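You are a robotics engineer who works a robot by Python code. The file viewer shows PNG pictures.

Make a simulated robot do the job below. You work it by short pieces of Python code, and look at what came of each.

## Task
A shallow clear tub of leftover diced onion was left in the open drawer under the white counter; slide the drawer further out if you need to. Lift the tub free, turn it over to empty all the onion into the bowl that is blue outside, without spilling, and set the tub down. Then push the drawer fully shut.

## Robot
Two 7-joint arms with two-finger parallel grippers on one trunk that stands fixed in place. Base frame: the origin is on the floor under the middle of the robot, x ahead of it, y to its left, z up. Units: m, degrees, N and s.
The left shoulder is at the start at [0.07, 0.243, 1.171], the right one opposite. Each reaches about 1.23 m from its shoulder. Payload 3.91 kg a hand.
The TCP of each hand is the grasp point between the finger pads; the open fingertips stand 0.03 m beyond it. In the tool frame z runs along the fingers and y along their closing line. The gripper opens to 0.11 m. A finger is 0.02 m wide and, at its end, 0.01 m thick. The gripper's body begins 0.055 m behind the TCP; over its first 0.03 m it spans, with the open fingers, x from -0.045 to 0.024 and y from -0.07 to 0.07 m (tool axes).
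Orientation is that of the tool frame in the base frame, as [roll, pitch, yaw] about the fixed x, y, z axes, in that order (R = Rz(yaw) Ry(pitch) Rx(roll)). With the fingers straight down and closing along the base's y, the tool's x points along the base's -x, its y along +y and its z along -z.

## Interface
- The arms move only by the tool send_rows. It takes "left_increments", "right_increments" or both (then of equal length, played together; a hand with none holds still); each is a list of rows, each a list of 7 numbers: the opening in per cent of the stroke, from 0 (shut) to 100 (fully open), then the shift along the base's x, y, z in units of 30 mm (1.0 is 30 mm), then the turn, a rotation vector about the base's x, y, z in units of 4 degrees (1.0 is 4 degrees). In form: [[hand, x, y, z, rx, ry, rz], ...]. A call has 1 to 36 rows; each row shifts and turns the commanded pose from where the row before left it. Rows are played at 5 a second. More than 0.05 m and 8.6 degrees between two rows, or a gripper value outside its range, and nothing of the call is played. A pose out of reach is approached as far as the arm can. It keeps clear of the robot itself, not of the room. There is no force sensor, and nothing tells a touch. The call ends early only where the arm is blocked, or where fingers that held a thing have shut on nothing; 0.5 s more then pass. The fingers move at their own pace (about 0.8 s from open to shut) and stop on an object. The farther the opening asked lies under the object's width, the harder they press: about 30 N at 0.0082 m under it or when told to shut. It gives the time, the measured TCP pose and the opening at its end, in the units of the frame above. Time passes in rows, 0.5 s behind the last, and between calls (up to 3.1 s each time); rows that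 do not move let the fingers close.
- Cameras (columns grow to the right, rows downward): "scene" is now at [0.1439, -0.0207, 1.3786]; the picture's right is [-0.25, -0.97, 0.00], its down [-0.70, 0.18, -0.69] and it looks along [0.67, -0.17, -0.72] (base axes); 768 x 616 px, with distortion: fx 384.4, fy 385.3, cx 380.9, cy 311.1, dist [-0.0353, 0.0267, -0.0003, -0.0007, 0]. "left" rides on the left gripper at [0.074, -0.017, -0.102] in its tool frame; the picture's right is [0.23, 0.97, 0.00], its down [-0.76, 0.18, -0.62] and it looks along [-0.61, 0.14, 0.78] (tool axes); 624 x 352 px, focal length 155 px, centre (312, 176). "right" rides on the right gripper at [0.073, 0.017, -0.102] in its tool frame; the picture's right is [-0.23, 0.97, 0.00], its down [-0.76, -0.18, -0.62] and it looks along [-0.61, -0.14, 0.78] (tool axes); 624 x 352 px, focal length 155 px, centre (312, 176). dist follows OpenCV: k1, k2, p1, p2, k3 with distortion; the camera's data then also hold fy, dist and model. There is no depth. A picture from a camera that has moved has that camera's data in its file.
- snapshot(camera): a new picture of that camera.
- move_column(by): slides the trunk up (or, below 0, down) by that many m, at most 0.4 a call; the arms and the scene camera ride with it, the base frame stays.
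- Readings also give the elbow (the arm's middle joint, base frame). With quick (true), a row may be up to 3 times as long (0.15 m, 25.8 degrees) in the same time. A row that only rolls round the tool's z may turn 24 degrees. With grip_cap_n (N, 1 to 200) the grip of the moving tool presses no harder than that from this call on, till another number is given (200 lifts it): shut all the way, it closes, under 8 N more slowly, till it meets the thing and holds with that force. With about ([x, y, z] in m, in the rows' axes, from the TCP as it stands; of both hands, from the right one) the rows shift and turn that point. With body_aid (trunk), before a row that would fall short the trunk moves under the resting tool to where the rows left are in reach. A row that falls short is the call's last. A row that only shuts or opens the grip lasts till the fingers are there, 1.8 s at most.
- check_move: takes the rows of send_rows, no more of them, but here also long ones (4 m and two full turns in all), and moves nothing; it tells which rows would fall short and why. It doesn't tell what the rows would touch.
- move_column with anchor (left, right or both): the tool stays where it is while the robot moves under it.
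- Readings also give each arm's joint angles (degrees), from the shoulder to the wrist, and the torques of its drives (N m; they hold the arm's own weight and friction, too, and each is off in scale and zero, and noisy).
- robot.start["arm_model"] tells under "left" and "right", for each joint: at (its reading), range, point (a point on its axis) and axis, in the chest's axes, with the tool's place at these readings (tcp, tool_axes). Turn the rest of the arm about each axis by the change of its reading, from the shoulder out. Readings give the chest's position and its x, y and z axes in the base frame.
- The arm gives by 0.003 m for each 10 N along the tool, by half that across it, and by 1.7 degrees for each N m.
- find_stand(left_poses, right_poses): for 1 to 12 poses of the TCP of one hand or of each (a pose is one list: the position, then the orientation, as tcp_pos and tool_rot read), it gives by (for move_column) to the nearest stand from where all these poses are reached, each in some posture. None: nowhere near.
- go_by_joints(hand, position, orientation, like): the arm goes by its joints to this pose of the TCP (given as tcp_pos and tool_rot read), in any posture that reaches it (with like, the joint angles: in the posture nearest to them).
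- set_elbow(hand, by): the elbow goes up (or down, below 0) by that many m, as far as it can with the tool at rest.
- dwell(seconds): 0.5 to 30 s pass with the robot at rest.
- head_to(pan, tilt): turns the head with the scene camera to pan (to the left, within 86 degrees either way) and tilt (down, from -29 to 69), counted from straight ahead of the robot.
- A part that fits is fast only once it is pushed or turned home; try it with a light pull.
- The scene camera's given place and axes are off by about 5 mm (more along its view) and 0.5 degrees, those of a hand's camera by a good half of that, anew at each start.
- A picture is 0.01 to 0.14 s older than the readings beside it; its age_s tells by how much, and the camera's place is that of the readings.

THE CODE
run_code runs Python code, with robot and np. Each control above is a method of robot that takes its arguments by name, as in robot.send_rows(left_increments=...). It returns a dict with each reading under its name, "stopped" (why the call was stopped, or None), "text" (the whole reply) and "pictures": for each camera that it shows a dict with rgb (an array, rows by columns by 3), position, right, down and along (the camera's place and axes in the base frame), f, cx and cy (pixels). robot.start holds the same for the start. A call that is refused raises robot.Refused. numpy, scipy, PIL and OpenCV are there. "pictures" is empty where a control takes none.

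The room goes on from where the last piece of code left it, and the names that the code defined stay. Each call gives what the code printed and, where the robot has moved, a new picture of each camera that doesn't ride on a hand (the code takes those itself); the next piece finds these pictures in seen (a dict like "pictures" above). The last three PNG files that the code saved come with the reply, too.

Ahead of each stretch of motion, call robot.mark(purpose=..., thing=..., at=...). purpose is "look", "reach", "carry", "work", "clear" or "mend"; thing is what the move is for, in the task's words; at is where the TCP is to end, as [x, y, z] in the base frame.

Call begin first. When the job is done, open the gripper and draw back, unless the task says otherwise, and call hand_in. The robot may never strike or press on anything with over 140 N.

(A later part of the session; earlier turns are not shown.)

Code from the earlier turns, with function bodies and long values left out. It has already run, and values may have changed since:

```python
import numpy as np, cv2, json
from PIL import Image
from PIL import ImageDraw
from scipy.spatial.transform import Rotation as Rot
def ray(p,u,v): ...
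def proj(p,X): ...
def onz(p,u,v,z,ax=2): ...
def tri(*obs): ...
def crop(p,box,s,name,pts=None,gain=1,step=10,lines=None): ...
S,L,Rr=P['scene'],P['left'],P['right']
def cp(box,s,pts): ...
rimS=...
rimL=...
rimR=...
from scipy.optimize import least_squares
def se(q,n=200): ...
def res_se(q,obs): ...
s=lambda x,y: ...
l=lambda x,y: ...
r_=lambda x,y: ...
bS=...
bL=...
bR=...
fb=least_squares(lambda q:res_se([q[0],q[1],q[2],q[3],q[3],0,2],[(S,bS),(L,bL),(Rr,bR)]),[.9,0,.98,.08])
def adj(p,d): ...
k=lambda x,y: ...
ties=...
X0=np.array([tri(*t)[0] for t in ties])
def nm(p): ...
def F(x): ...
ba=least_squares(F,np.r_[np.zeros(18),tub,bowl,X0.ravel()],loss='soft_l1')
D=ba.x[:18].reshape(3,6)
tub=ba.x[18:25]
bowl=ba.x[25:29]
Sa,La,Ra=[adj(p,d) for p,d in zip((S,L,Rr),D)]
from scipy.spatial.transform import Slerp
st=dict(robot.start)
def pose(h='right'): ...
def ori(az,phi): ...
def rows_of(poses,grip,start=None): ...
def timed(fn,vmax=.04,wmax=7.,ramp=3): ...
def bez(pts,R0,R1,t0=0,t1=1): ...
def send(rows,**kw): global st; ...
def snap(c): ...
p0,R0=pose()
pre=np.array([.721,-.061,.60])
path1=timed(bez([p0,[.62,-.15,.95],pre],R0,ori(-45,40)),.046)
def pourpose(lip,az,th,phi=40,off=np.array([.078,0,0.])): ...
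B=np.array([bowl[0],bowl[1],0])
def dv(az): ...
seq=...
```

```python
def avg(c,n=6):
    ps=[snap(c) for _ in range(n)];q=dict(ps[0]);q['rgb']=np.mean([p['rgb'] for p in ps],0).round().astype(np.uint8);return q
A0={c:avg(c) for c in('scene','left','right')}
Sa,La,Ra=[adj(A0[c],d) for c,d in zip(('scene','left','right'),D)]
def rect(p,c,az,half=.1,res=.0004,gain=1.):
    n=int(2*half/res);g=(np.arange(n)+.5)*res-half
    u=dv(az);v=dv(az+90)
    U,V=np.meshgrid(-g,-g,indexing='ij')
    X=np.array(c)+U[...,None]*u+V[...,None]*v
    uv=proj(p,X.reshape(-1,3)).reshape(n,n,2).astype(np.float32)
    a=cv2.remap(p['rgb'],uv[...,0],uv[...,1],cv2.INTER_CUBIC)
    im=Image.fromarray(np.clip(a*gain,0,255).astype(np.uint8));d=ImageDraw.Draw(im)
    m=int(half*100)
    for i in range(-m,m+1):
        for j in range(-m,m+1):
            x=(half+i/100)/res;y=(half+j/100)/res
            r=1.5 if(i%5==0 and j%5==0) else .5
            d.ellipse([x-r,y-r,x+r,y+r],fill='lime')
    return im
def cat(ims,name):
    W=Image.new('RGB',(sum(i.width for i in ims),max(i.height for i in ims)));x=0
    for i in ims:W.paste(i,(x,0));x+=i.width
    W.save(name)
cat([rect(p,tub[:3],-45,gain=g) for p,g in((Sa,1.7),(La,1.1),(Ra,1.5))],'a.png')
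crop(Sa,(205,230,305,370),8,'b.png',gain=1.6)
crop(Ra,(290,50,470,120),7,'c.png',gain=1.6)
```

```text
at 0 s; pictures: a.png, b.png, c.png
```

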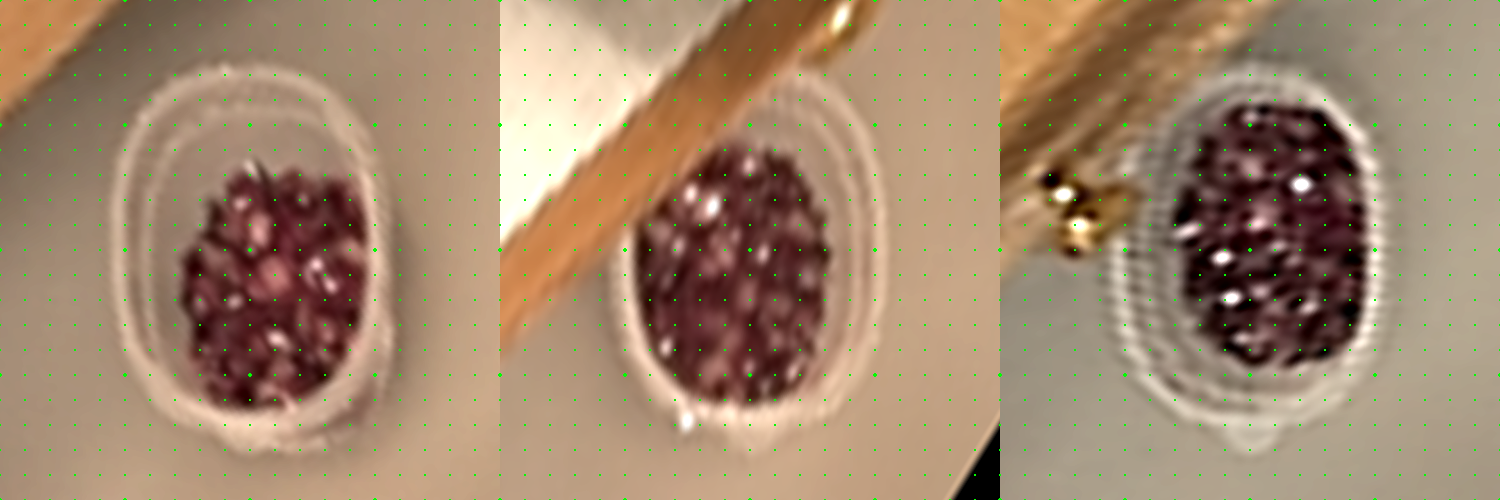

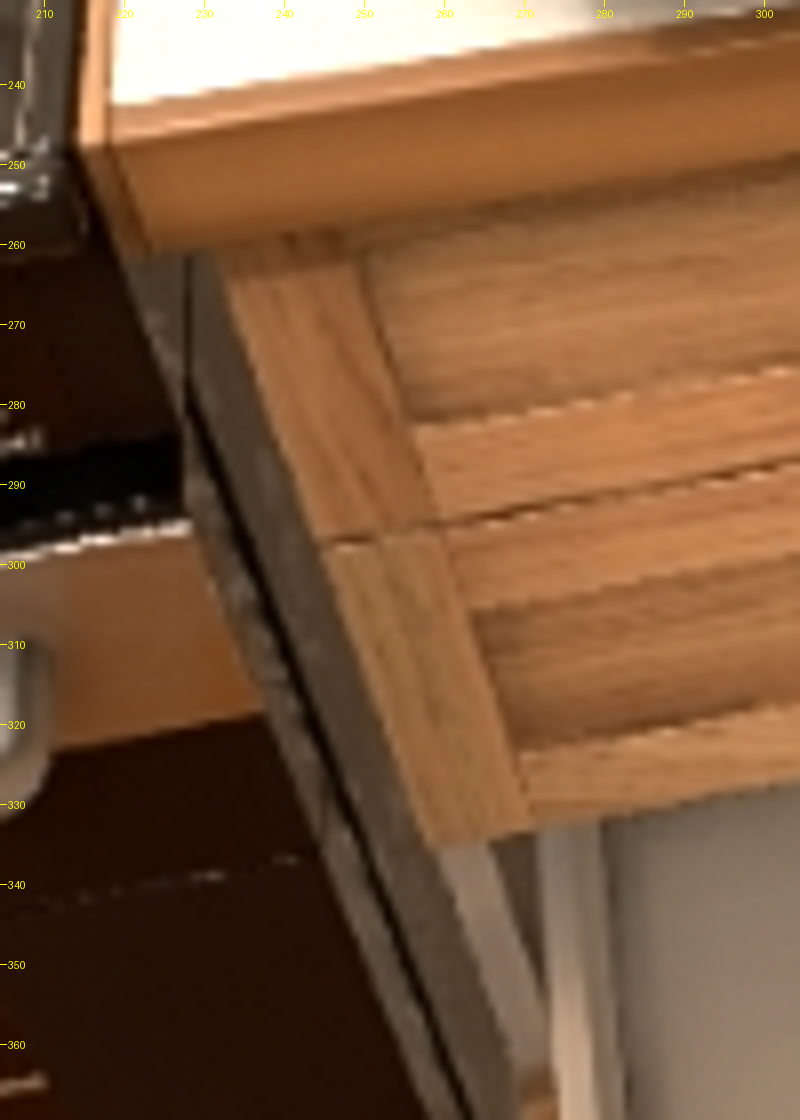

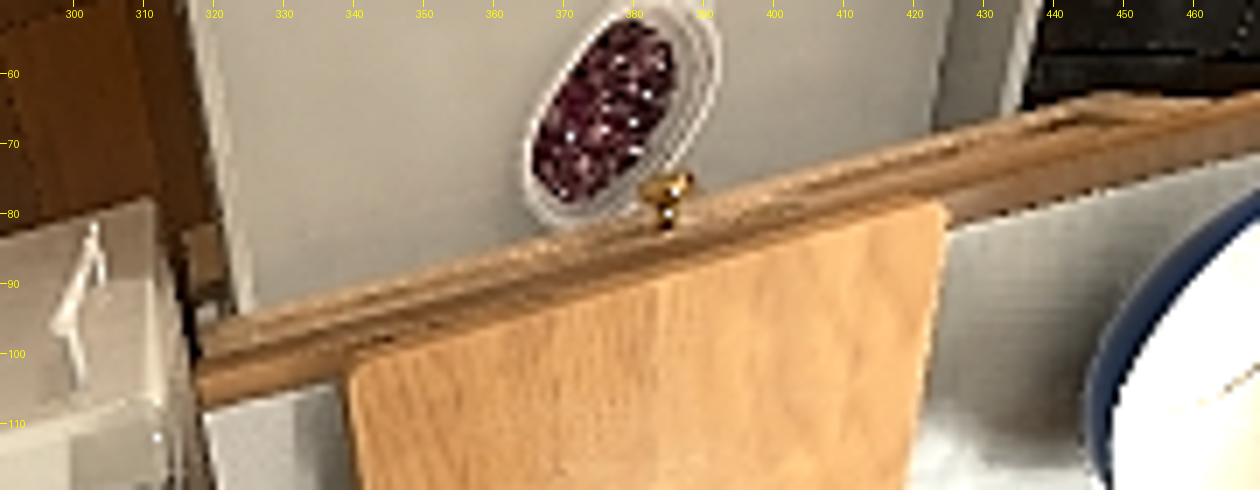

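```python
def Rz(a): return Rot.from_euler('z',a,degrees=True)
def gori(az,phi,lam): return Rz(az)*Rot.from_euler('x',lam,degrees=True)*ori(0,phi)
Rg=gori(-45,45,12)
pg=tub[:3]+Rz(-45).apply([-.005,-.051,.006])
pre=pg-Rg.apply([0,0,.085])
print(pg,pre)
path1=timed(bez([p0,[.66,-.36,1.1],pre-Rg.apply([0,0,.16]),pre],R0,Rg,0,.85),.046)
rows=rows_of(path1,np.interp(np.arange(len(path1)),[4,len(path1)-4],[100,35]))
t=robot.check_move(right_increments=rows)['text'];print(len(rows),t)
print(np.array([p for p,_ in path1]).round(3)[::2])
if t.startswith('every'):
    robot.mark(purpose='reach',thing='clear tub of diced onion',at=pg.round(3).tolist())
    send(rows)
    H1=avg('right',4);L1=adj(avg('left',3),D[1])
    crop(H1,(0,0,624,352),2,'a.png',step=50)
    crop(L1,(120,0,320,110),6,'b.png',step=20)
```

```text
[ 0.77369465 -0.185194    0.52614997] [ 0.72235841 -0.15153025  0.58494063]
22 every row is in reach
[[ 0.755 -0.468  1.338]
 [ 0.737 -0.445  1.289]
 [ 0.714 -0.405  1.211]
 [ 0.696 -0.363  1.133]
 [ 0.682 -0.32   1.054]
 [ 0.672 -0.277  0.975]
 [ 0.666 -0.236  0.895]
 [ 0.665 -0.197  0.813]
 [ 0.672 -0.163  0.729]
 [ 0.691 -0.143  0.643]
 [ 0.716 -0.148  0.593]]
clock: 5.5
left_tcp_pos: [0.8365, 0.2835, 1.3223]
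left_tool_rot: [180.0, -0.1, -180.0]
left_width: 0.1098
left_joint angles: [106.1, 41.3, -76.0, 82.7, -80.6, 115.5, -135.0]
left_joint torques: [47.06, -6.26, 17.87, -1.1, 0.3, 0.25, -0.3]
left_elbow: [0.4815, 0.5726, 1.3011]
right_tcp_pos: [0.7196, -0.1514, 0.5871]
right_tool_rot: [163.5, 43.9, 123.2]
right_width: 0.0378
right_joint angles: [68.9, 31.5, -115.2, 102.1, -159.8, 86.5, -34.9]
right_joint torques: [55.55, 6.34, 21.0, 8.83, -0.59, 0.34, 0.33]
right_elbow: [0.5115, -0.4967, 0.9877]
right joints allow a turn about the tool's z of: [210.0, -160.0]
trunk travel left (down, up): [-0.616, 0.324]
chest position: [0.0118, 0.0028, 1.1704]
chest axes: [[0.9999, 0.0, -0.0101], [0.0, 1.0, -0.0021], [0.0101, 0.0021, 0.9999]]
head pan, tilt: [-14.4, 45.9]
at 6 s; pictures: scene, a.png, b.png
```

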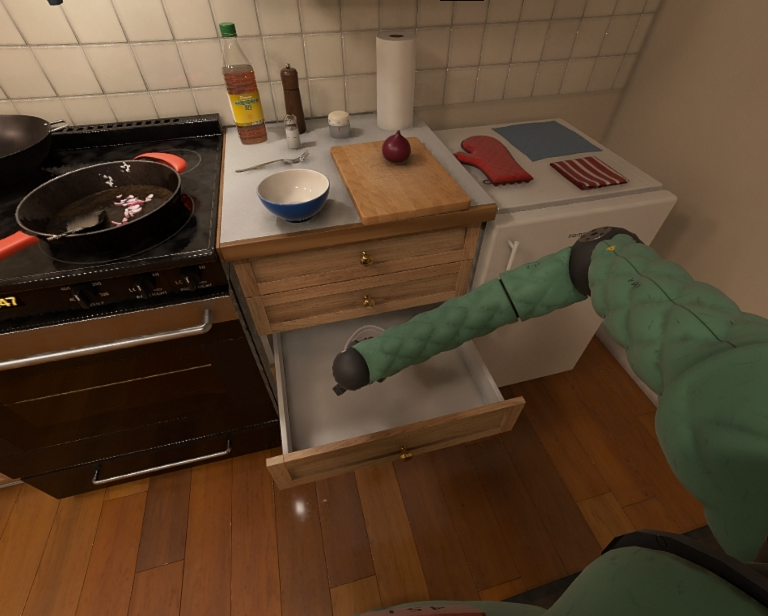

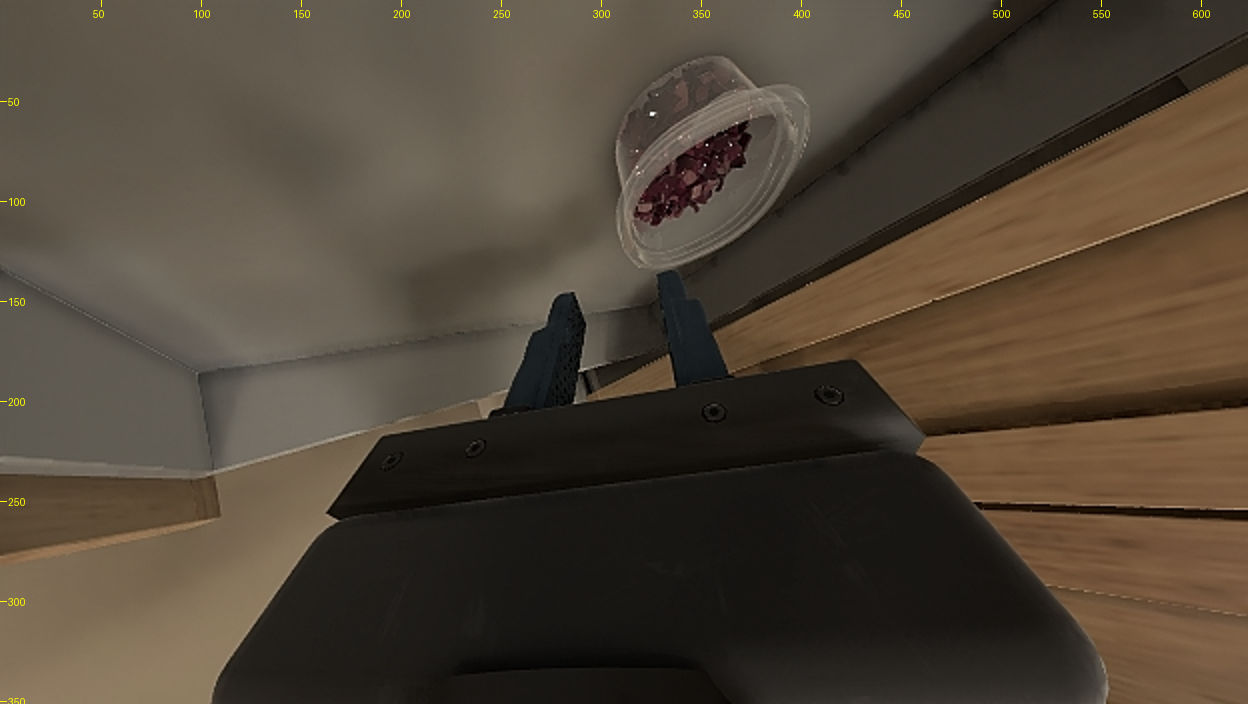

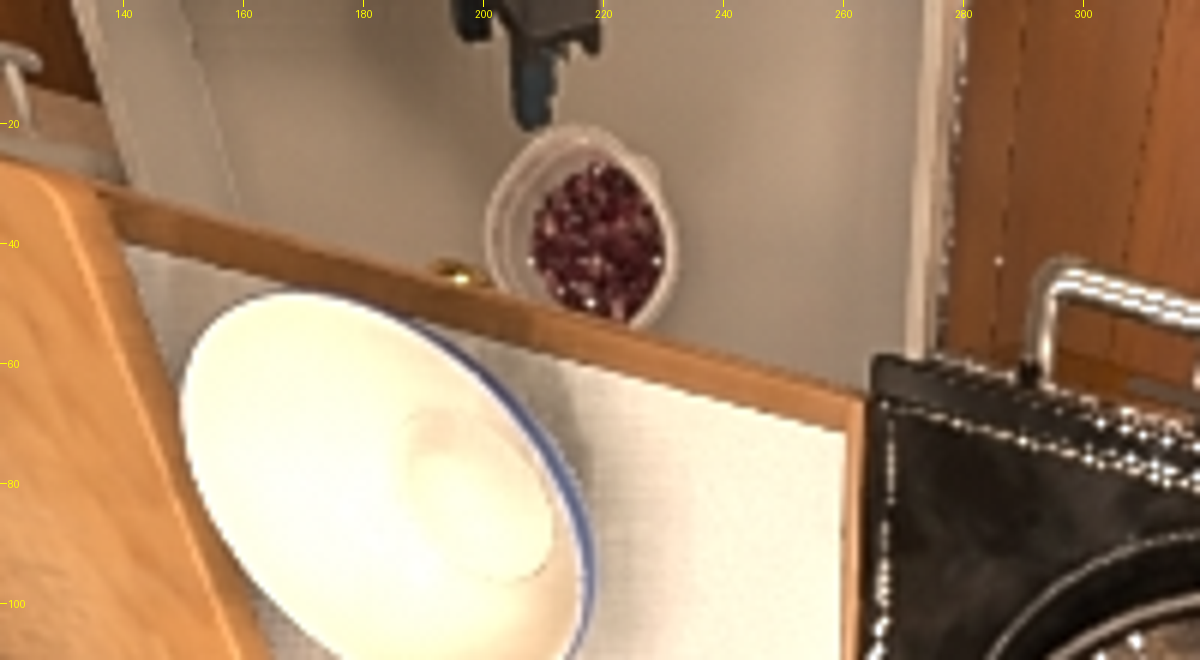

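```python
def virt(p,target,f=1400,W=1100,H=800,up=(0,0,1),gain=1.):
    a=np.array(target)-p['position'];a/=np.linalg.norm(a);r=np.cross(a,up);r/=np.linalg.norm(r);d=np.cross(a,r)
    q=dict(position=p['position'],along=a,right=r,down=d,f=f,cx=W/2,cy=H/2)
    U,V=np.meshgrid((np.arange(W)-W/2)/f,(np.arange(H)-H/2)/f)
    X=p['position']+a+U[...,None]*r+V[...,None]*d
    uv=proj(p,X.reshape(-1,3)).reshape(H,W,2).astype(np.float32)
    q['rgb']=np.clip(cv2.remap(p['rgb'],uv[...,0],uv[...,1],cv2.INTER_CUBIC)*gain,0,255).astype(np.uint8);return q
def show(q,name,*sets):
    im=Image.fromarray(q['rgb']);d=ImageDraw.Draw(im)
    for pts,c in zip(sets,['lime','red','cyan','yellow','magenta']):
        for u,v in proj(q,pts): d.ellipse([u-1.5,v-1.5,u+1.5,v+1.5],fill=c)
    if name: im.save(name)
    return im
r=robot.snapshot(camera='right');print(r['text'])
V1=virt(H1,tub[:3]-[0,0,.02],gain=1.8)
show(V1,'a.png',se(tub,60))
cat([rect(H1,tub[:3],-45,gain=1.8,res=.0003)],'b.png')
print(Rg.as_euler('xyz',degrees=True),H1['position'],pose()[0]+pose()[1].apply([.073,.017,-.102]))
```

```text
taken
[163.26920245  43.76124391 123.25486643] [ 0.6412 -0.0559  0.6105] [ 0.64123067 -0.05477731  0.6104303 ]
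at 6 s; pictures: a.png, b.png
```

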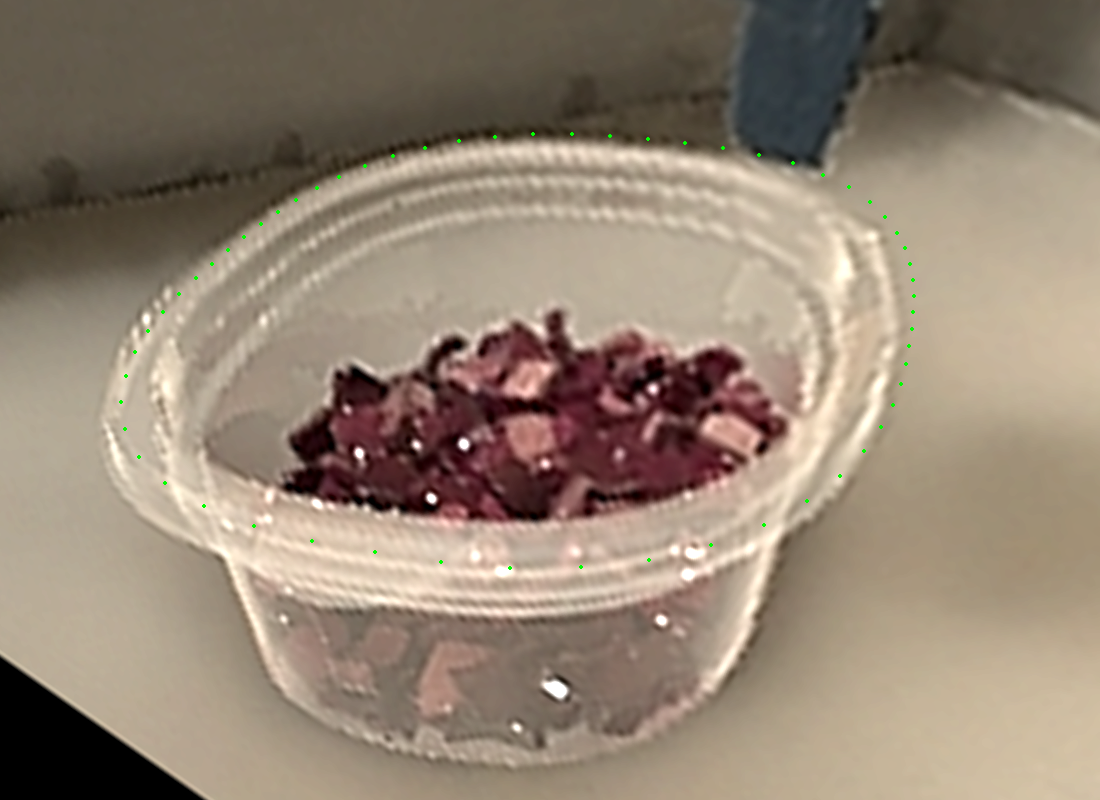

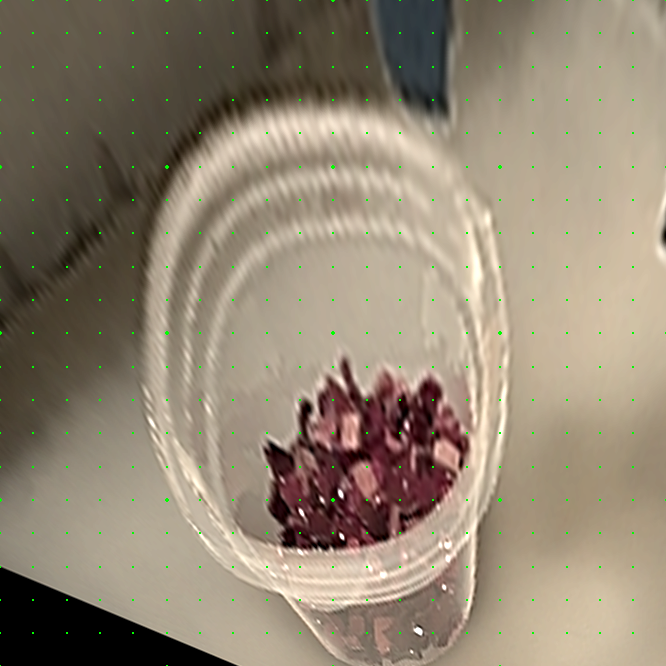

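```python
def ring(tb,dz,da,n=60):
    q=np.array(tb).copy();q[2]+=dz;q[3]-=da;q[4]-=da;return se(q,n)
tb=tub.copy();tb[:3]+=Rz(-45).apply([-.002,.002,0]);tb[3]=.0715;tb[4]=.054
show(V1,'a.png',ring(tb,-.002,0),ring(tb,0,.006),ring(tb,-.014,.011),ring(tb,-.056,.019))
def loc(X): return Rz(45).apply(np.array(X)-tb[:3]).round(4)
sc=lambda x,y:(Sa,325+x/11-.5,305+y/11-.5)
for a,b in [((531,437),(465,475)),((530,378),(485,412)),((732,432),(592,495)),((556,318),(525,345))]:
    X,e=tri((V1,*a),sc(*b));print(loc(X),e)
print('front corner floor/right wall', [ (z,onz(H1,99.5,186,z).round(3)) for z in (.45,.46,.47)])
print('front panel top right back', tri((H1,109.5,258.5),(Sa,*k(1086,463)[1:])))
for xf in(.84,.85,.86,.87):print(onz(H1,623,32,xf,0).round(3),onz(H1,400,141,xf,0).round(3))
```

```text
[ 0.0148  0.0046 -0.0355] [0.0005, 0.0005]
[ 0.0358  0.0111 -0.0354] [0.0003, 0.0003]
[ 0.0256 -0.0287 -0.0351] [0.0, 0.0]
[ 0.0606  0.0131 -0.0346] [0.0, 0.0]
front corner floor/right wall [(0.45, array([ 0.516, -0.483,  0.45 ])), (0.46, array([ 0.524, -0.456,  0.46 ])), (0.47, array([ 0.532, -0.429,  0.47 ]))]
front panel top right back (array([ 0.52  , -0.4637,  0.5802]), [0.0002, 0.0002])
[ 0.84  -0.004  0.586] [ 0.84  -0.128  0.582]
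[ 0.85  -0.002  0.584] [ 0.85  -0.132  0.581]
[0.86  0.001 0.583] [ 0.86  -0.136  0.579]
[0.87  0.004 0.582] [ 0.87  -0.139  0.578]
at 6 s; pictures: a.png
```

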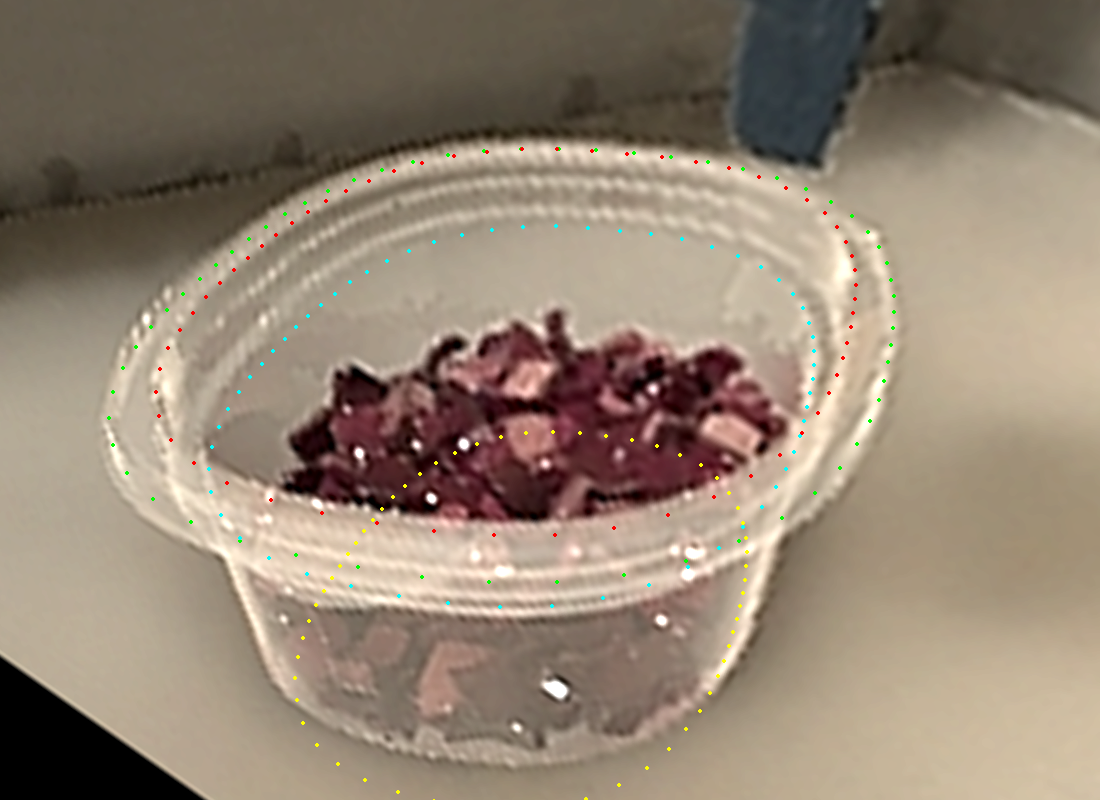

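```python
Rg=gori(-45,45,18)
pg=tb[:3]+Rz(-45).apply([-.012,-.052,.002])
p,R=pose()
path=timed(bez([p,pg-Rg.apply([0,0,.04]),pg],R,Rg,0,.6),.02,ramp=2)
rows=rows_of(path,np.linspace(35,28,len(path)))
t=robot.check_move(right_increments=rows)['text'];print(len(rows),t,pg)
if t.startswith('every'):
    robot.mark(purpose='reach',thing='clear tub of diced onion',at=pg.round(3).tolist())
    send(rows)
    H2=avg('right',3)
    V2=virt(H2,tb[:3]-[0,0,.01],f=800,gain=1.8)
    show(V2,'a.png',ring(tb,-.002,0),ring(tb,0,.006),ring(tb,-.014,.011),ring(tb,-.053,.024))
```

```text
7 every row is in reach [ 0.7680378  -0.17812293  0.52214997]
clock: 7.3
left_tcp_pos: [0.8363, 0.2835, 1.3224]
left_tool_rot: [180.0, -0.1, -180.0]
left_width: 0.1098
left_joint angles: [106.2, 41.3, -75.9, 82.7, -80.6, 115.5, -135.0]
left_joint torques: [47.25, -4.02, 16.87, -1.31, 0.24, 0.31, -0.21]
left_elbow: [0.4815, 0.5726, 1.3011]
right_tcp_pos: [0.7694, -0.1781, 0.5218]
right_tool_rot: [155.2, 42.1, 117.7]
right_width: 0.0323
right_joint angles: [67.8, 29.7, -119.2, 91.8, -164.4, 74.6, -28.1]
right_joint torques: [57.27, 6.65, 20.25, 7.07, -0.64, 0.18, 0.31]
right_elbow: [0.5124, -0.4808, 0.9698]
right joints allow a turn about the tool's z of: [200.0, -160.0]
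trunk travel left (down, up): [-0.616, 0.324]
chest position: [0.0121, 0.0019, 1.1708]
chest axes: [[0.9999, 0.0, -0.0103], [0.0, 1.0, -0.0021], [0.0103, 0.0021, 0.9999]]
head pan, tilt: [-14.4, 45.9]
at 7 s; pictures: scene, a.png
```

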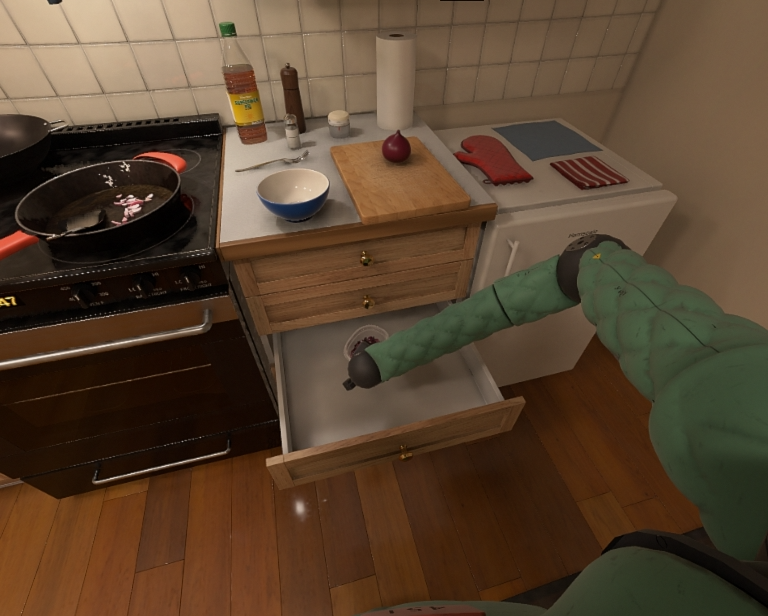

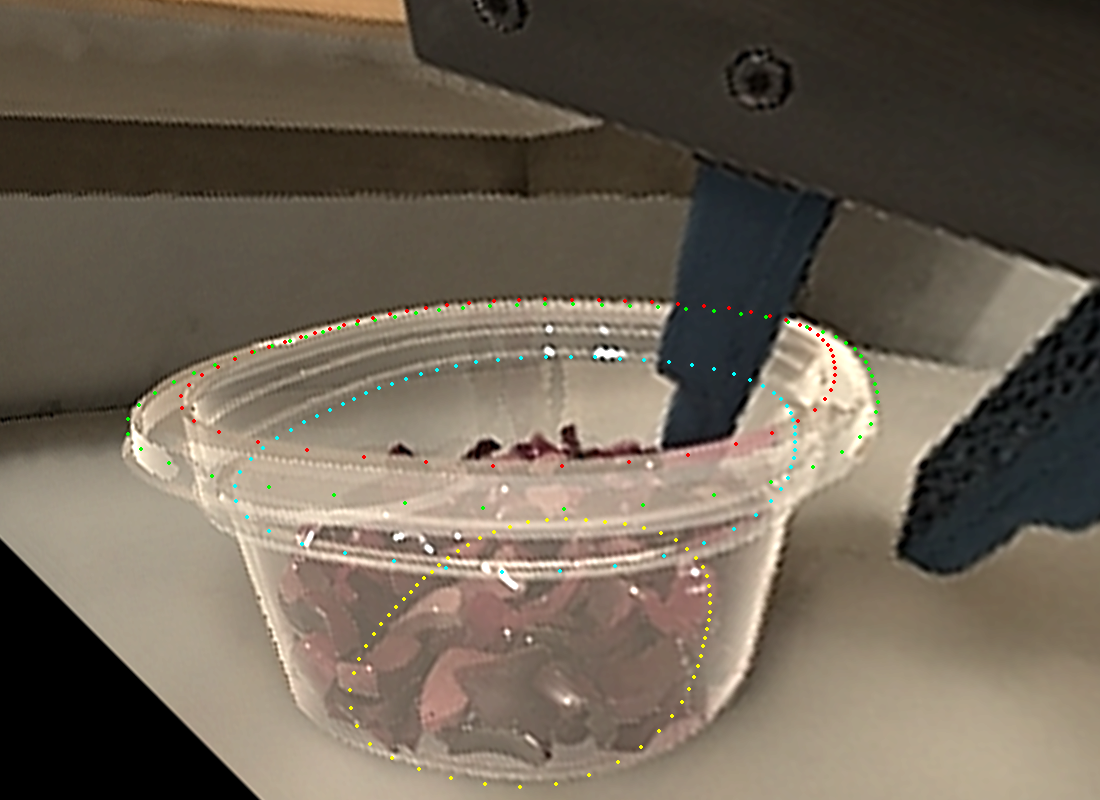

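```python
send([[0,0,0,0,0,0,0]])
H3=avg('right',3)
V3=virt(H3,tb[:3]-[0,0,.01],f=800,gain=1.8)
show(V3,'a.png',ring(tb,-.002,0),ring(tb,0,.006),ring(tb,-.014,.011),ring(tb,-.053,.024))
```

```text
clock: 8.1
left_tcp_pos: [0.8364, 0.2836, 1.3223]
left_tool_rot: [180.0, -0.1, -180.0]
left_width: 0.1098
left_joint angles: [106.2, 41.3, -75.9, 82.7, -80.6, 115.5, -135.0]
left_joint torques: [49.22, -5.58, 16.39, -4.43, 0.5, 0.25, -0.27]
left_elbow: [0.4815, 0.5726, 1.3011]
right_tcp_pos: [0.7698, -0.1772, 0.5218]
right_tool_rot: [155.4, 42.2, 117.9]
right_width: 0.0113
right_joint angles: [67.8, 29.7, -119.2, 91.8, -164.4, 74.6, -28.2]
right_joint torques: [56.38, 6.44, 19.32, 6.88, -0.56, 0.2, 0.26]
right_elbow: [0.5124, -0.4808, 0.9698]
right joints allow a turn about the tool's z of: [200.0, -160.0]
trunk travel left (down, up): [-0.616, 0.324]
chest position: [0.012, 0.002, 1.1708]
chest axes: [[0.9999, 0.0, -0.0102], [0.0, 1.0, -0.0021], [0.0102, 0.0021, 0.9999]]
head pan, tilt: [-14.4, 45.9]
at 8 s; pictures: scene, a.png
```

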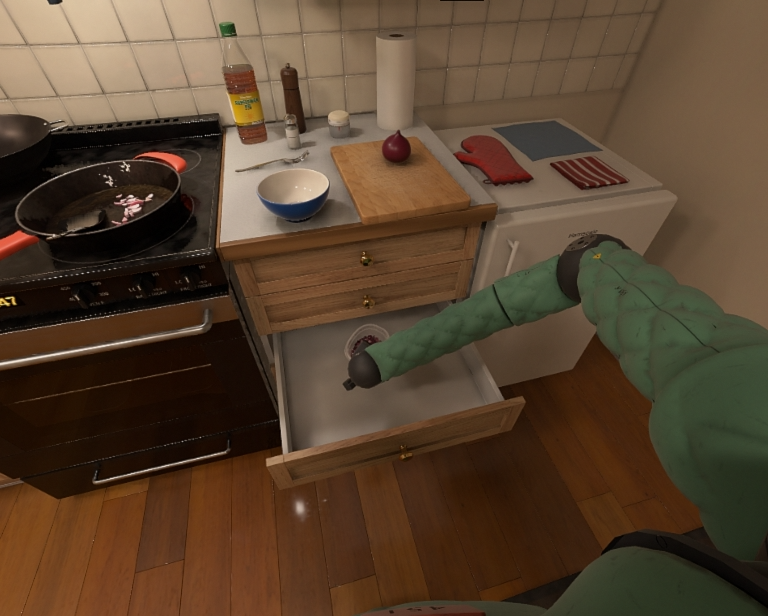

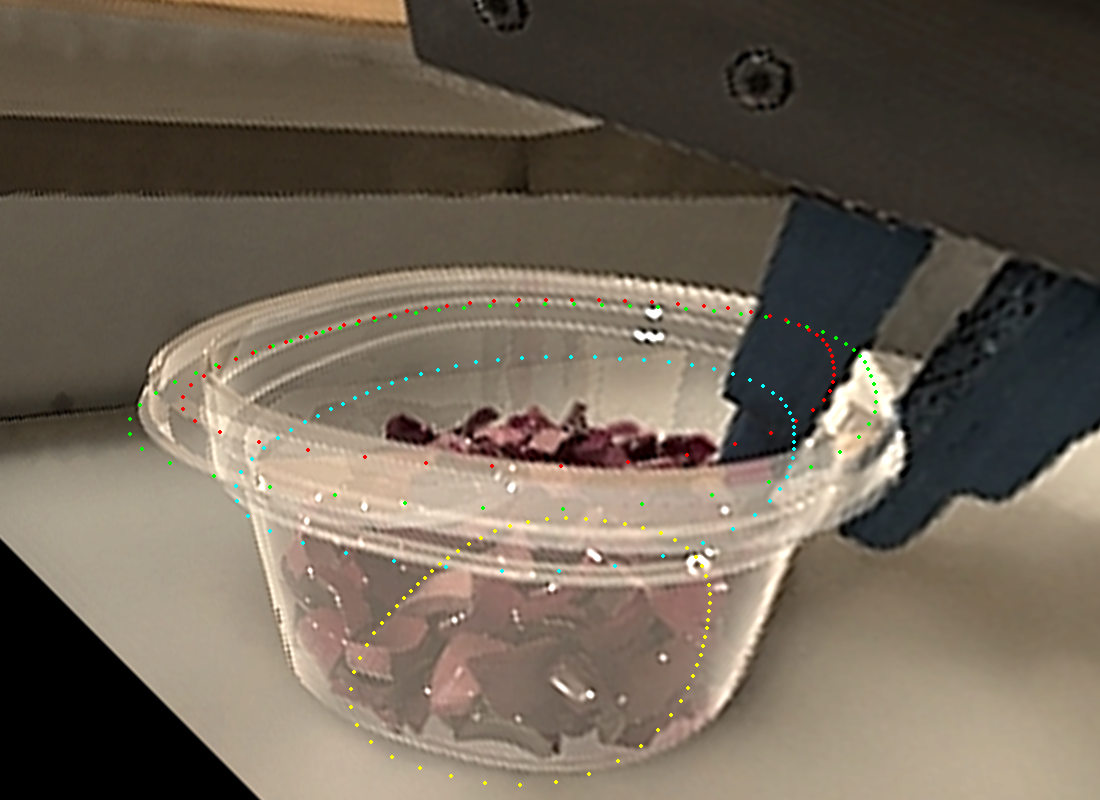

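```python
AM=robot.start['arm_model']['right']
def fk(q):
    R=np.eye(3);t=np.zeros(3);pts=[]
    for i in range(7):
        a=np.array(AM['axis'][i]);c=np.array(AM['point'][i]);pts.append(R@c+t)
        Ri=Rot.from_rotvec(a/np.linalg.norm(a)*np.radians(q[i]-AM['at'][i])).as_matrix()
        t=t+R@(c-Ri@c);R=R@Ri
    C=np.array(st['chest axes']).T;c0=np.array(st['chest position'])
    return C@(R@np.array(AM['tcp'])+t)+c0,Rot.from_matrix(C@R@np.array(AM['tool_axes']).T),np.array(pts)@C.T+c0
rg=np.array(AM['range'])
def ik(p,R,q0):
    def e(q):
        a,b,_=fk(q);return np.r_[(a-p)*1000,(b*R.inv()).as_rotvec()*300,(q-q0)*.05]
    f=least_squares(e,np.clip(q0,rg[:,0]+.01,rg[:,1]-.01),bounds=(rg[:,0],rg[:,1]));return f.x,np.linalg.norm(f.fun[:6])
def preview(path,every=2):
    q=np.array(st['right_joint angles'])
    for i,(p,R) in enumerate(path):
        q,e=ik(p,R,q)
        if i%every==0 or i==len(path)-1:
            pts=fk(q)[2];print(i,'tcp',p.round(3),'q',q.round(),'el',pts[3].round(2),'wr',pts[5].round(3),round(e,1))
print(fk(st['right_joint angles'])[0])
p,R=pose()
Tw=Rz(-45)*Rot.from_euler('xy',[5,-2],degrees=True)
tubR=R.inv()*Tw; tubP=R.inv().apply(tb[:3]+Rz(-45).apply([0,-.003,.003])-p)   # tub in tool frame
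def hand_for(c,T):
    Rt=T*tubR.inv();return np.array(c)-Rt.apply(tubP),Rt
def tub_of(p,R): return p+R.apply(tubP),R*tubR
psi=15
rim0=se([0,0,0,.0655,.048,0,2.5],360);lip0=rim0[np.argmax(rim0@dv(psi))];print(lip0)
from scipy.interpolate import PchipInterpolator as PI
def pp(az,th,back,z):
    T=Rz(az)*Rot.from_euler('y',th,degrees=True)*Rz(-psi)
    return hand_for(B-back*dv(az)+[0,0,z]-T.apply(lip0),T)
pe,Re=hand_for([.735,-.02,1.06],Rz(-45))
lift=timed(bez([p,p+[-.035,0,.05],p+[-.16,.02,.02],[.65,-.09,.8],[.66,-.06,1.03],pe],R,Re),.04)
print(len(lift),np.array([tub_of(*a)[0] for a in lift]).round(3))
keys=[(-42,10,.06,1.05),(-55,30,.045,1.03),(-70,50,.035,1.01),(-75,70,.03,1.0),(-75,90,.025,1.0),(-75,110,.02,1.0),(-75,130,.02,1.01),(-75,145,.02,1.025)]
seq=lift[2::3]+[lift[-1]]+[pp(*a) for a in keys]
preview(seq,1)
print(robot.check_move(right_increments=rows_of(seq,0))['text'])
```

```text
[ 0.76380251 -0.1781198   0.52936244]
[0.06381033 0.0159097  0.        ]
19 [[ 0.805 -0.152  0.53 ]
 [ 0.79  -0.15   0.541]
 [ 0.767 -0.146  0.556]
 [ 0.741 -0.136  0.582]
 [ 0.723 -0.126  0.613]
 [ 0.711 -0.116  0.646]
 [ 0.703 -0.106  0.682]
 [ 0.699 -0.096  0.718]
 [ 0.696 -0.087  0.754]
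 [ 0.696 -0.079  0.791]
 [ 0.696 -0.07   0.827]
 [ 0.698 -0.062  0.864]
 [ 0.701 -0.055  0.9  ]
 [ 0.705 -0.047  0.937]
 [ 0.71  -0.04   0.973]
 [ 0.716 -0.033  1.009]
 [ 0.723 -0.027  1.036]
 [ 0.73  -0.023  1.053]
 [ 0.735 -0.02   1.06 ]]
0 tcp [ 0.726 -0.171  0.556] q [  69.   31. -119.   99. -163.   79.  -28.] el [ 0.51 -0.5   0.98] wr [ 0.603 -0.104  0.685] 0.0
1 tcp [ 0.67  -0.141  0.647] q [  73.   33. -118.  112. -159.   90.  -29.] el [ 0.52 -0.51  1.02] wr [ 0.55  -0.073  0.778] 0.0
2 tcp [ 0.655 -0.112  0.755] q [  79.   33. -113.  121. -151.   98.  -31.] el [ 0.53 -0.51  1.07] wr [ 0.537 -0.044  0.887] 0.0
3 tcp [ 0.657 -0.088  0.865] q [  86.   33. -107.  125. -141.  103.  -34.] el [ 0.54 -0.5   1.13] wr [ 0.54  -0.019  0.999] 0.0
4 tcp [ 0.668 -0.065  0.976] q [  92.   31. -100.  125. -131.  107.  -38.] el [ 0.55 -0.49  1.19] wr [0.554 0.005 1.11 ] 0.0
5 tcp [ 0.688 -0.048  1.056] q [  97.   30.  -95.  122. -124.  109.  -42.] el [ 0.56 -0.48  1.23] wr [0.575 0.023 1.191] 0.0
6 tcp [ 0.694 -0.045  1.063] q [  98.   29.  -95.  121. -123.  109.  -43.] el [ 0.56 -0.47  1.23] wr [0.581 0.025 1.199] 0.0
7 tcp [0.76  0.038 1.069] q [  95.   19.  -90.  103. -114.  111.  -39.] el [ 0.59 -0.38  1.22] wr [0.683 0.114 1.225] 0.0
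8 tcp [0.794 0.045 1.077] q [  90.   18.  -81.   92. -100.  109.  -34.] el [ 0.6  -0.38  1.18] wr [0.771 0.087 1.261] 0.0
9 tcp [0.827 0.041 1.08 ] q [ 85.  20. -72.  85. -91. 103. -25.] el [ 0.59 -0.39  1.14] wr [0.838 0.025 1.269] 0.0
10 tcp [0.842 0.015 1.085] q [ 79.  24. -63.  84. -83.  94. -25.] el [ 0.57 -0.43  1.09] wr [ 0.868 -0.063  1.256] 0.0
11 tcp [ 0.851 -0.019  1.089] q [ 71.  27. -54.  83. -73.  88. -31.] el [ 0.55 -0.46  1.03] wr [ 0.891 -0.149  1.222] 0.0
12 tcp [ 0.86  -0.053  1.083] q [ 63.  28. -45.  81. -62.  83. -39.] el [ 0.52 -0.47  0.97] wr [ 0.91  -0.219  1.161] 0.0
13 tcp [ 0.867 -0.078  1.076] q [ 55.  26. -36.  78. -51.  81. -45.] el [ 0.5  -0.45  0.91] wr [ 0.921 -0.26   1.091] 0.0
14 tcp [ 0.871 -0.093  1.073] q [ 50.  22. -30.  76. -42.  80. -48.] el [ 0.48 -0.43  0.87] wr [ 0.924 -0.272  1.039] 0.0
every row is in reach
at 8 s; pictures: scene
```

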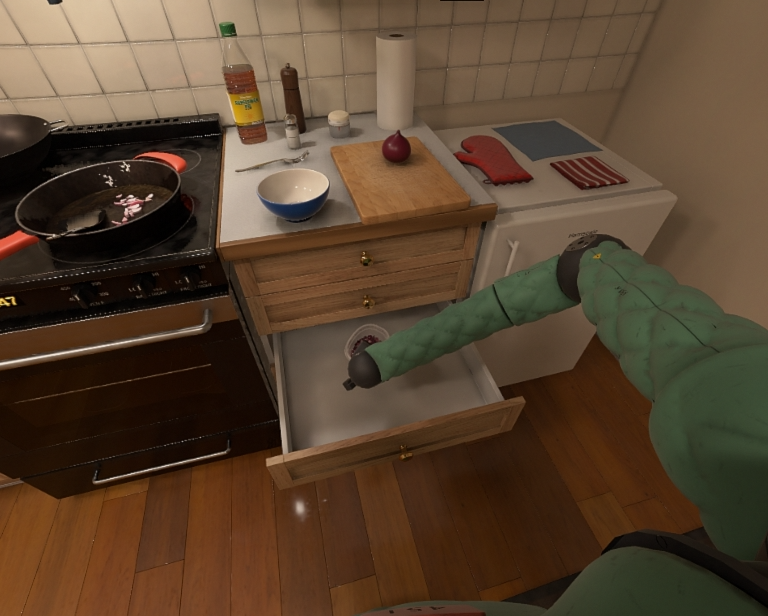

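```python
fl=bez([p,p+[-.03,0,.05],p+[-.16,.02,.02],[.65,-.09,.8],[.66,-.06,1.03],pe],R,Re)
part=timed(lambda t:fl(t*.2),.025,ramp=2)
robot.mark(purpose='carry',thing='clear tub of diced onion, to the blue bowl',at=pp(*keys[1])[0].round(3).tolist())
send(rows_of(part,0))
H4=avg('right',3)
def handview(H,name):
    c,T=tub_of(*pose())
    V=virt(H,c+T.apply([0,0,-.01]),f=800,gain=1.5,up=T.apply([0,0,1]))
    t0=np.array([0,0,0,tb[3],tb[4],0,tb[6]])
    show(V,name,*[c+T.apply(ring(t0,*a)) for a in[(-.002,0),(0,.006),(-.014,.011),(-.053,.024)]]);return V
V4=handview(H4,'a.png')
cat([crop(h,(290,60,480,220),4,None,gain=1.6,step=20) for h in(H3,H4)],'b.png')
```

```text
clock: 9.8
left_tcp_pos: [0.8365, 0.2836, 1.3222]
left_tool_rot: [180.0, -0.1, -180.0]
left_width: 0.1098
left_joint angles: [106.2, 41.2, -75.9, 82.6, -80.6, 115.5, -135.0]
left_joint torques: [47.51, -5.63, 17.41, -3.15, 0.23, 0.57, -0.36]
left_elbow: [0.4798, 0.5737, 1.2998]
right_tcp_pos: [0.7185, -0.1684, 0.5644]
right_tool_rot: [157.2, 42.4, 119.2]
right_width: 0.0109
right_joint angles: [69.7, 32.3, -119.3, 101.7, -163.4, 81.7, -28.2]
right_joint torques: [54.95, 5.8, 20.9, 8.72, -0.77, 0.35, 0.31]
right_elbow: [0.5104, -0.5011, 0.988]
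right joints allow a turn about the tool's z of: [200.0, -160.0]
trunk travel left (down, up): [-0.616, 0.324]
chest position: [0.012, 0.0019, 1.1708]
chest axes: [[0.9999, 0.0, -0.0101], [0.0, 1.0, -0.0021], [0.0101, 0.0021, 0.9999]]
head pan, tilt: [-14.4, 45.9]
at 10 s; pictures: scene, a.png, b.png
```

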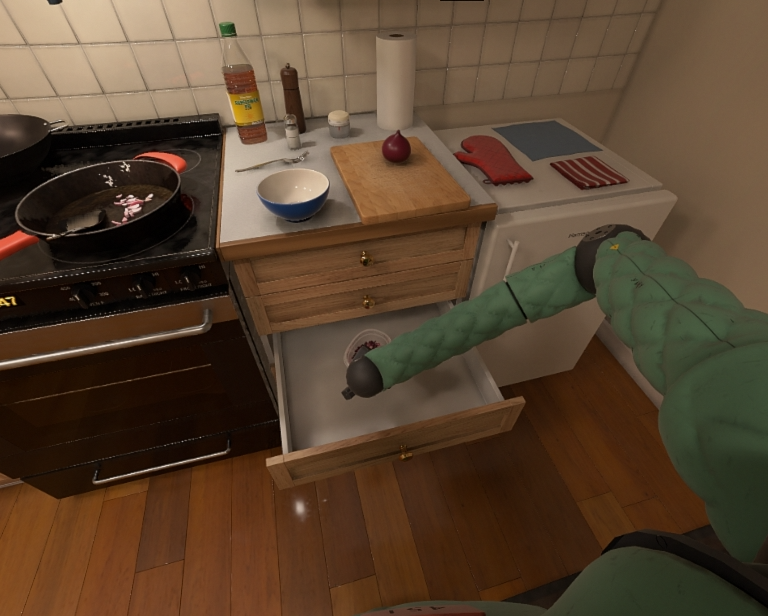

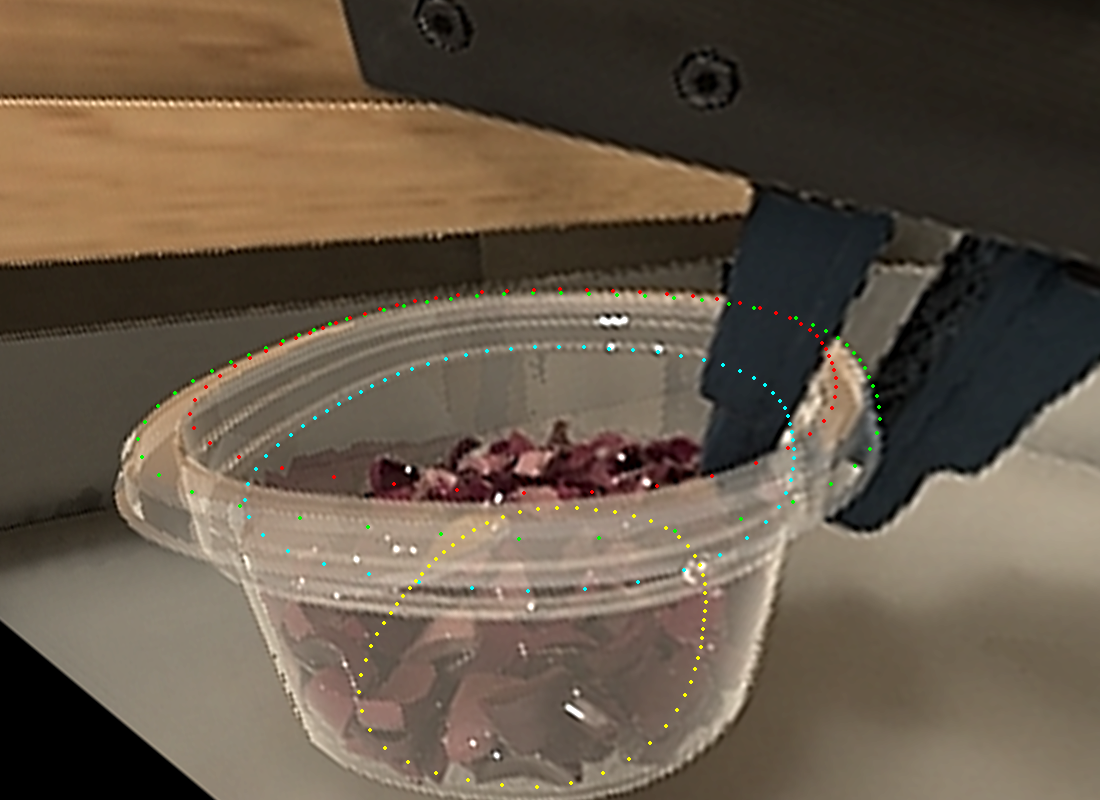

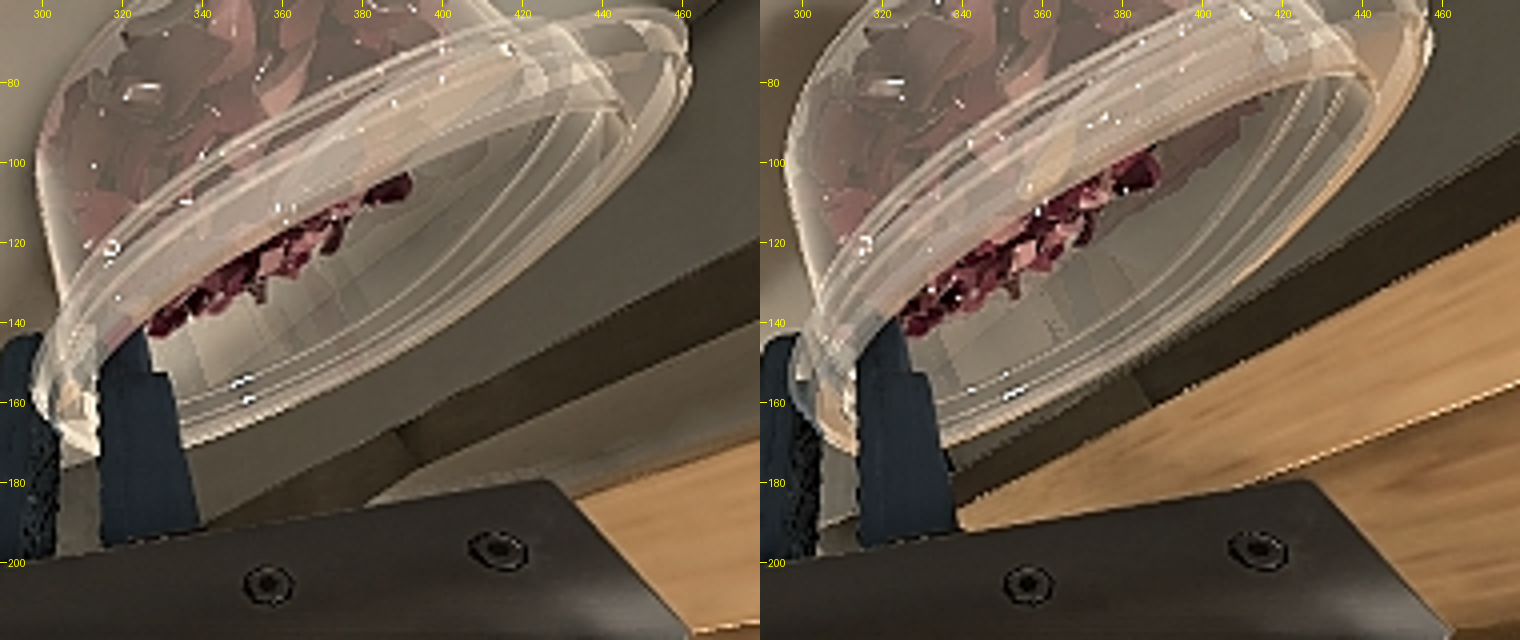

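```python
p,R=pose();c,T=tub_of(p,R)
dR=Rot.from_rotvec(T.apply([np.radians(-3.5),np.radians(-.5),0]))
tubR=R.inv()*dR*T;tubP=R.inv().apply(dR.apply(c-p))
t0=np.array([0,0,0,tb[3],tb[4],0,tb[6]])
TP=np.vstack([ring(t0,*a) for a in[(0,0),(-.005,0),(-.014,.009),(-.03,.013),(-.045,.016),(-.053,.022)]])
def box(x0,x1,y,z0,z1):
    g=np.stack(np.meshgrid(np.linspace(x0,x1,5),np.linspace(-y,y,7),np.linspace(z0,z1,5)),-1);return g.reshape(-1,3)
HP=np.vstack([box(-.045,.024,.07,-.085,-.055),box(-.045,.05,.06,-.15,-.085),box(-.01,.01,.022,-.055,.03),box(.05,.1,.04,-.13,-.085)])
BR=se([bowl[0],bowl[1],.984,bowl[3],bowl[3],0,2],120)
from scipy.spatial.distance import cdist
def clear(p,R):
    c,T=tub_of(p,R);X=c+T.apply(TP);Y=p+R.apply(HP);Z=np.vstack([X,Y])
    dc=np.hypot(np.maximum(.808-Z[:,0],0),np.maximum(Z[:,2]-.938,0)).min()
    return np.round([cdist(X,BR).min(),cdist(Y,BR).min(),dc],3)
pe,Re=pp(-42,10,.05,1.058)
path=timed(bez([p,[.63,-.14,.64],[.62,-.06,1.1],pe],R,Re,.3,1),.04)
print(len(path),np.array([clear(*a) for a in path]).min(0))
rows=rows_of(path,0);t=robot.check_move(right_increments=rows)['text'];print(t)
if t.startswith('every') and np.array([clear(*a) for a in path]).min()>.015:
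    send(rows)
    H5=avg('right',3);S5=adj(avg('scene',3),D[0]);L5=adj(avg('left',3),D[1])
    V5=handview(H5,'a.png')
    c,T=tub_of(*pose())
    crop(S5,(150,60,390,260),5,'b.png',pts=np.vstack([BR[::3],c+T.apply(ring(t0,0,0))]),step=20,gain=1.2)
    crop(L5,(60,0,330,150),5,'c.png',pts=np.vstack([BR[::3],c+T.apply(ring(t0,0,0))]),step=20)
```

```text
19 [0.025 0.083 0.   ]
every row is in reach
at 10 s; pictures: scene
```

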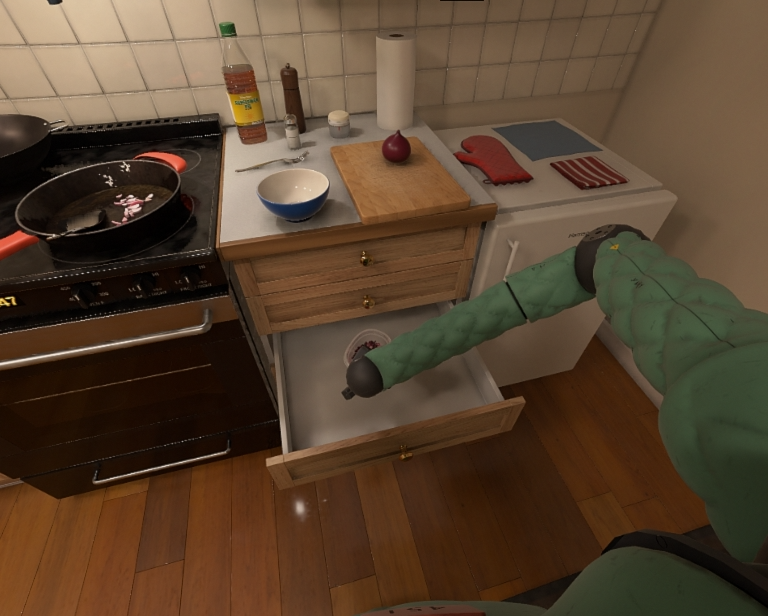

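```python
for a in path:
    c,T=tub_of(*a);X=c+T.apply(TP);print(c.round(3),X[:,0].max().round(3),X[:,2].min().round(3),clear(*a))
```

```text
[ 0.753 -0.141  0.568] 0.821 0.513 [0.418 0.309 0.   ]
[ 0.742 -0.136  0.584] 0.81 0.529 [0.403 0.301 0.   ]
[ 0.73  -0.13   0.609] 0.797 0.554 [0.379 0.287 0.011]
[ 0.717 -0.121  0.644] 0.785 0.589 [0.345 0.267 0.023]
[ 0.709 -0.112  0.681] 0.777 0.626 [0.31  0.246 0.031]
[ 0.703 -0.103  0.718] 0.77 0.663 [0.275 0.221 0.038]
[ 0.699 -0.095  0.755] 0.766 0.701 [0.24  0.197 0.042]
[ 0.697 -0.086  0.792] 0.764 0.738 [0.205 0.173 0.044]
[ 0.696 -0.076  0.829] 0.763 0.775 [0.171 0.152 0.045]
[ 0.698 -0.066  0.865] 0.764 0.811 [0.137 0.136 0.044]
[ 0.701 -0.056  0.902] 0.768 0.847 [0.103 0.128 0.04 ]
[ 0.707 -0.044  0.938] 0.773 0.882 [0.072 0.129 0.035]
[ 0.715 -0.031  0.973] 0.781 0.916 [0.045 0.118 0.037]
[ 0.726 -0.017  1.006] 0.792 0.949 [0.033 0.105 0.041]
[ 7.430e-01 -1.000e-03  1.036e+00] 0.808 0.978 [0.035 0.099 0.049]
[0.766 0.018 1.06 ] 0.83 1.0 [0.03  0.096 0.063]
[0.788 0.033 1.069] 0.852 1.009 [0.028 0.091 0.071]
[0.804 0.043 1.07 ] 0.867 1.01 [0.026 0.086 0.072]
[0.812 0.048 1.069] 0.875 1.009 [0.025 0.083 0.071]
at 10 s; pictures: none, as the robot has not moved
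```

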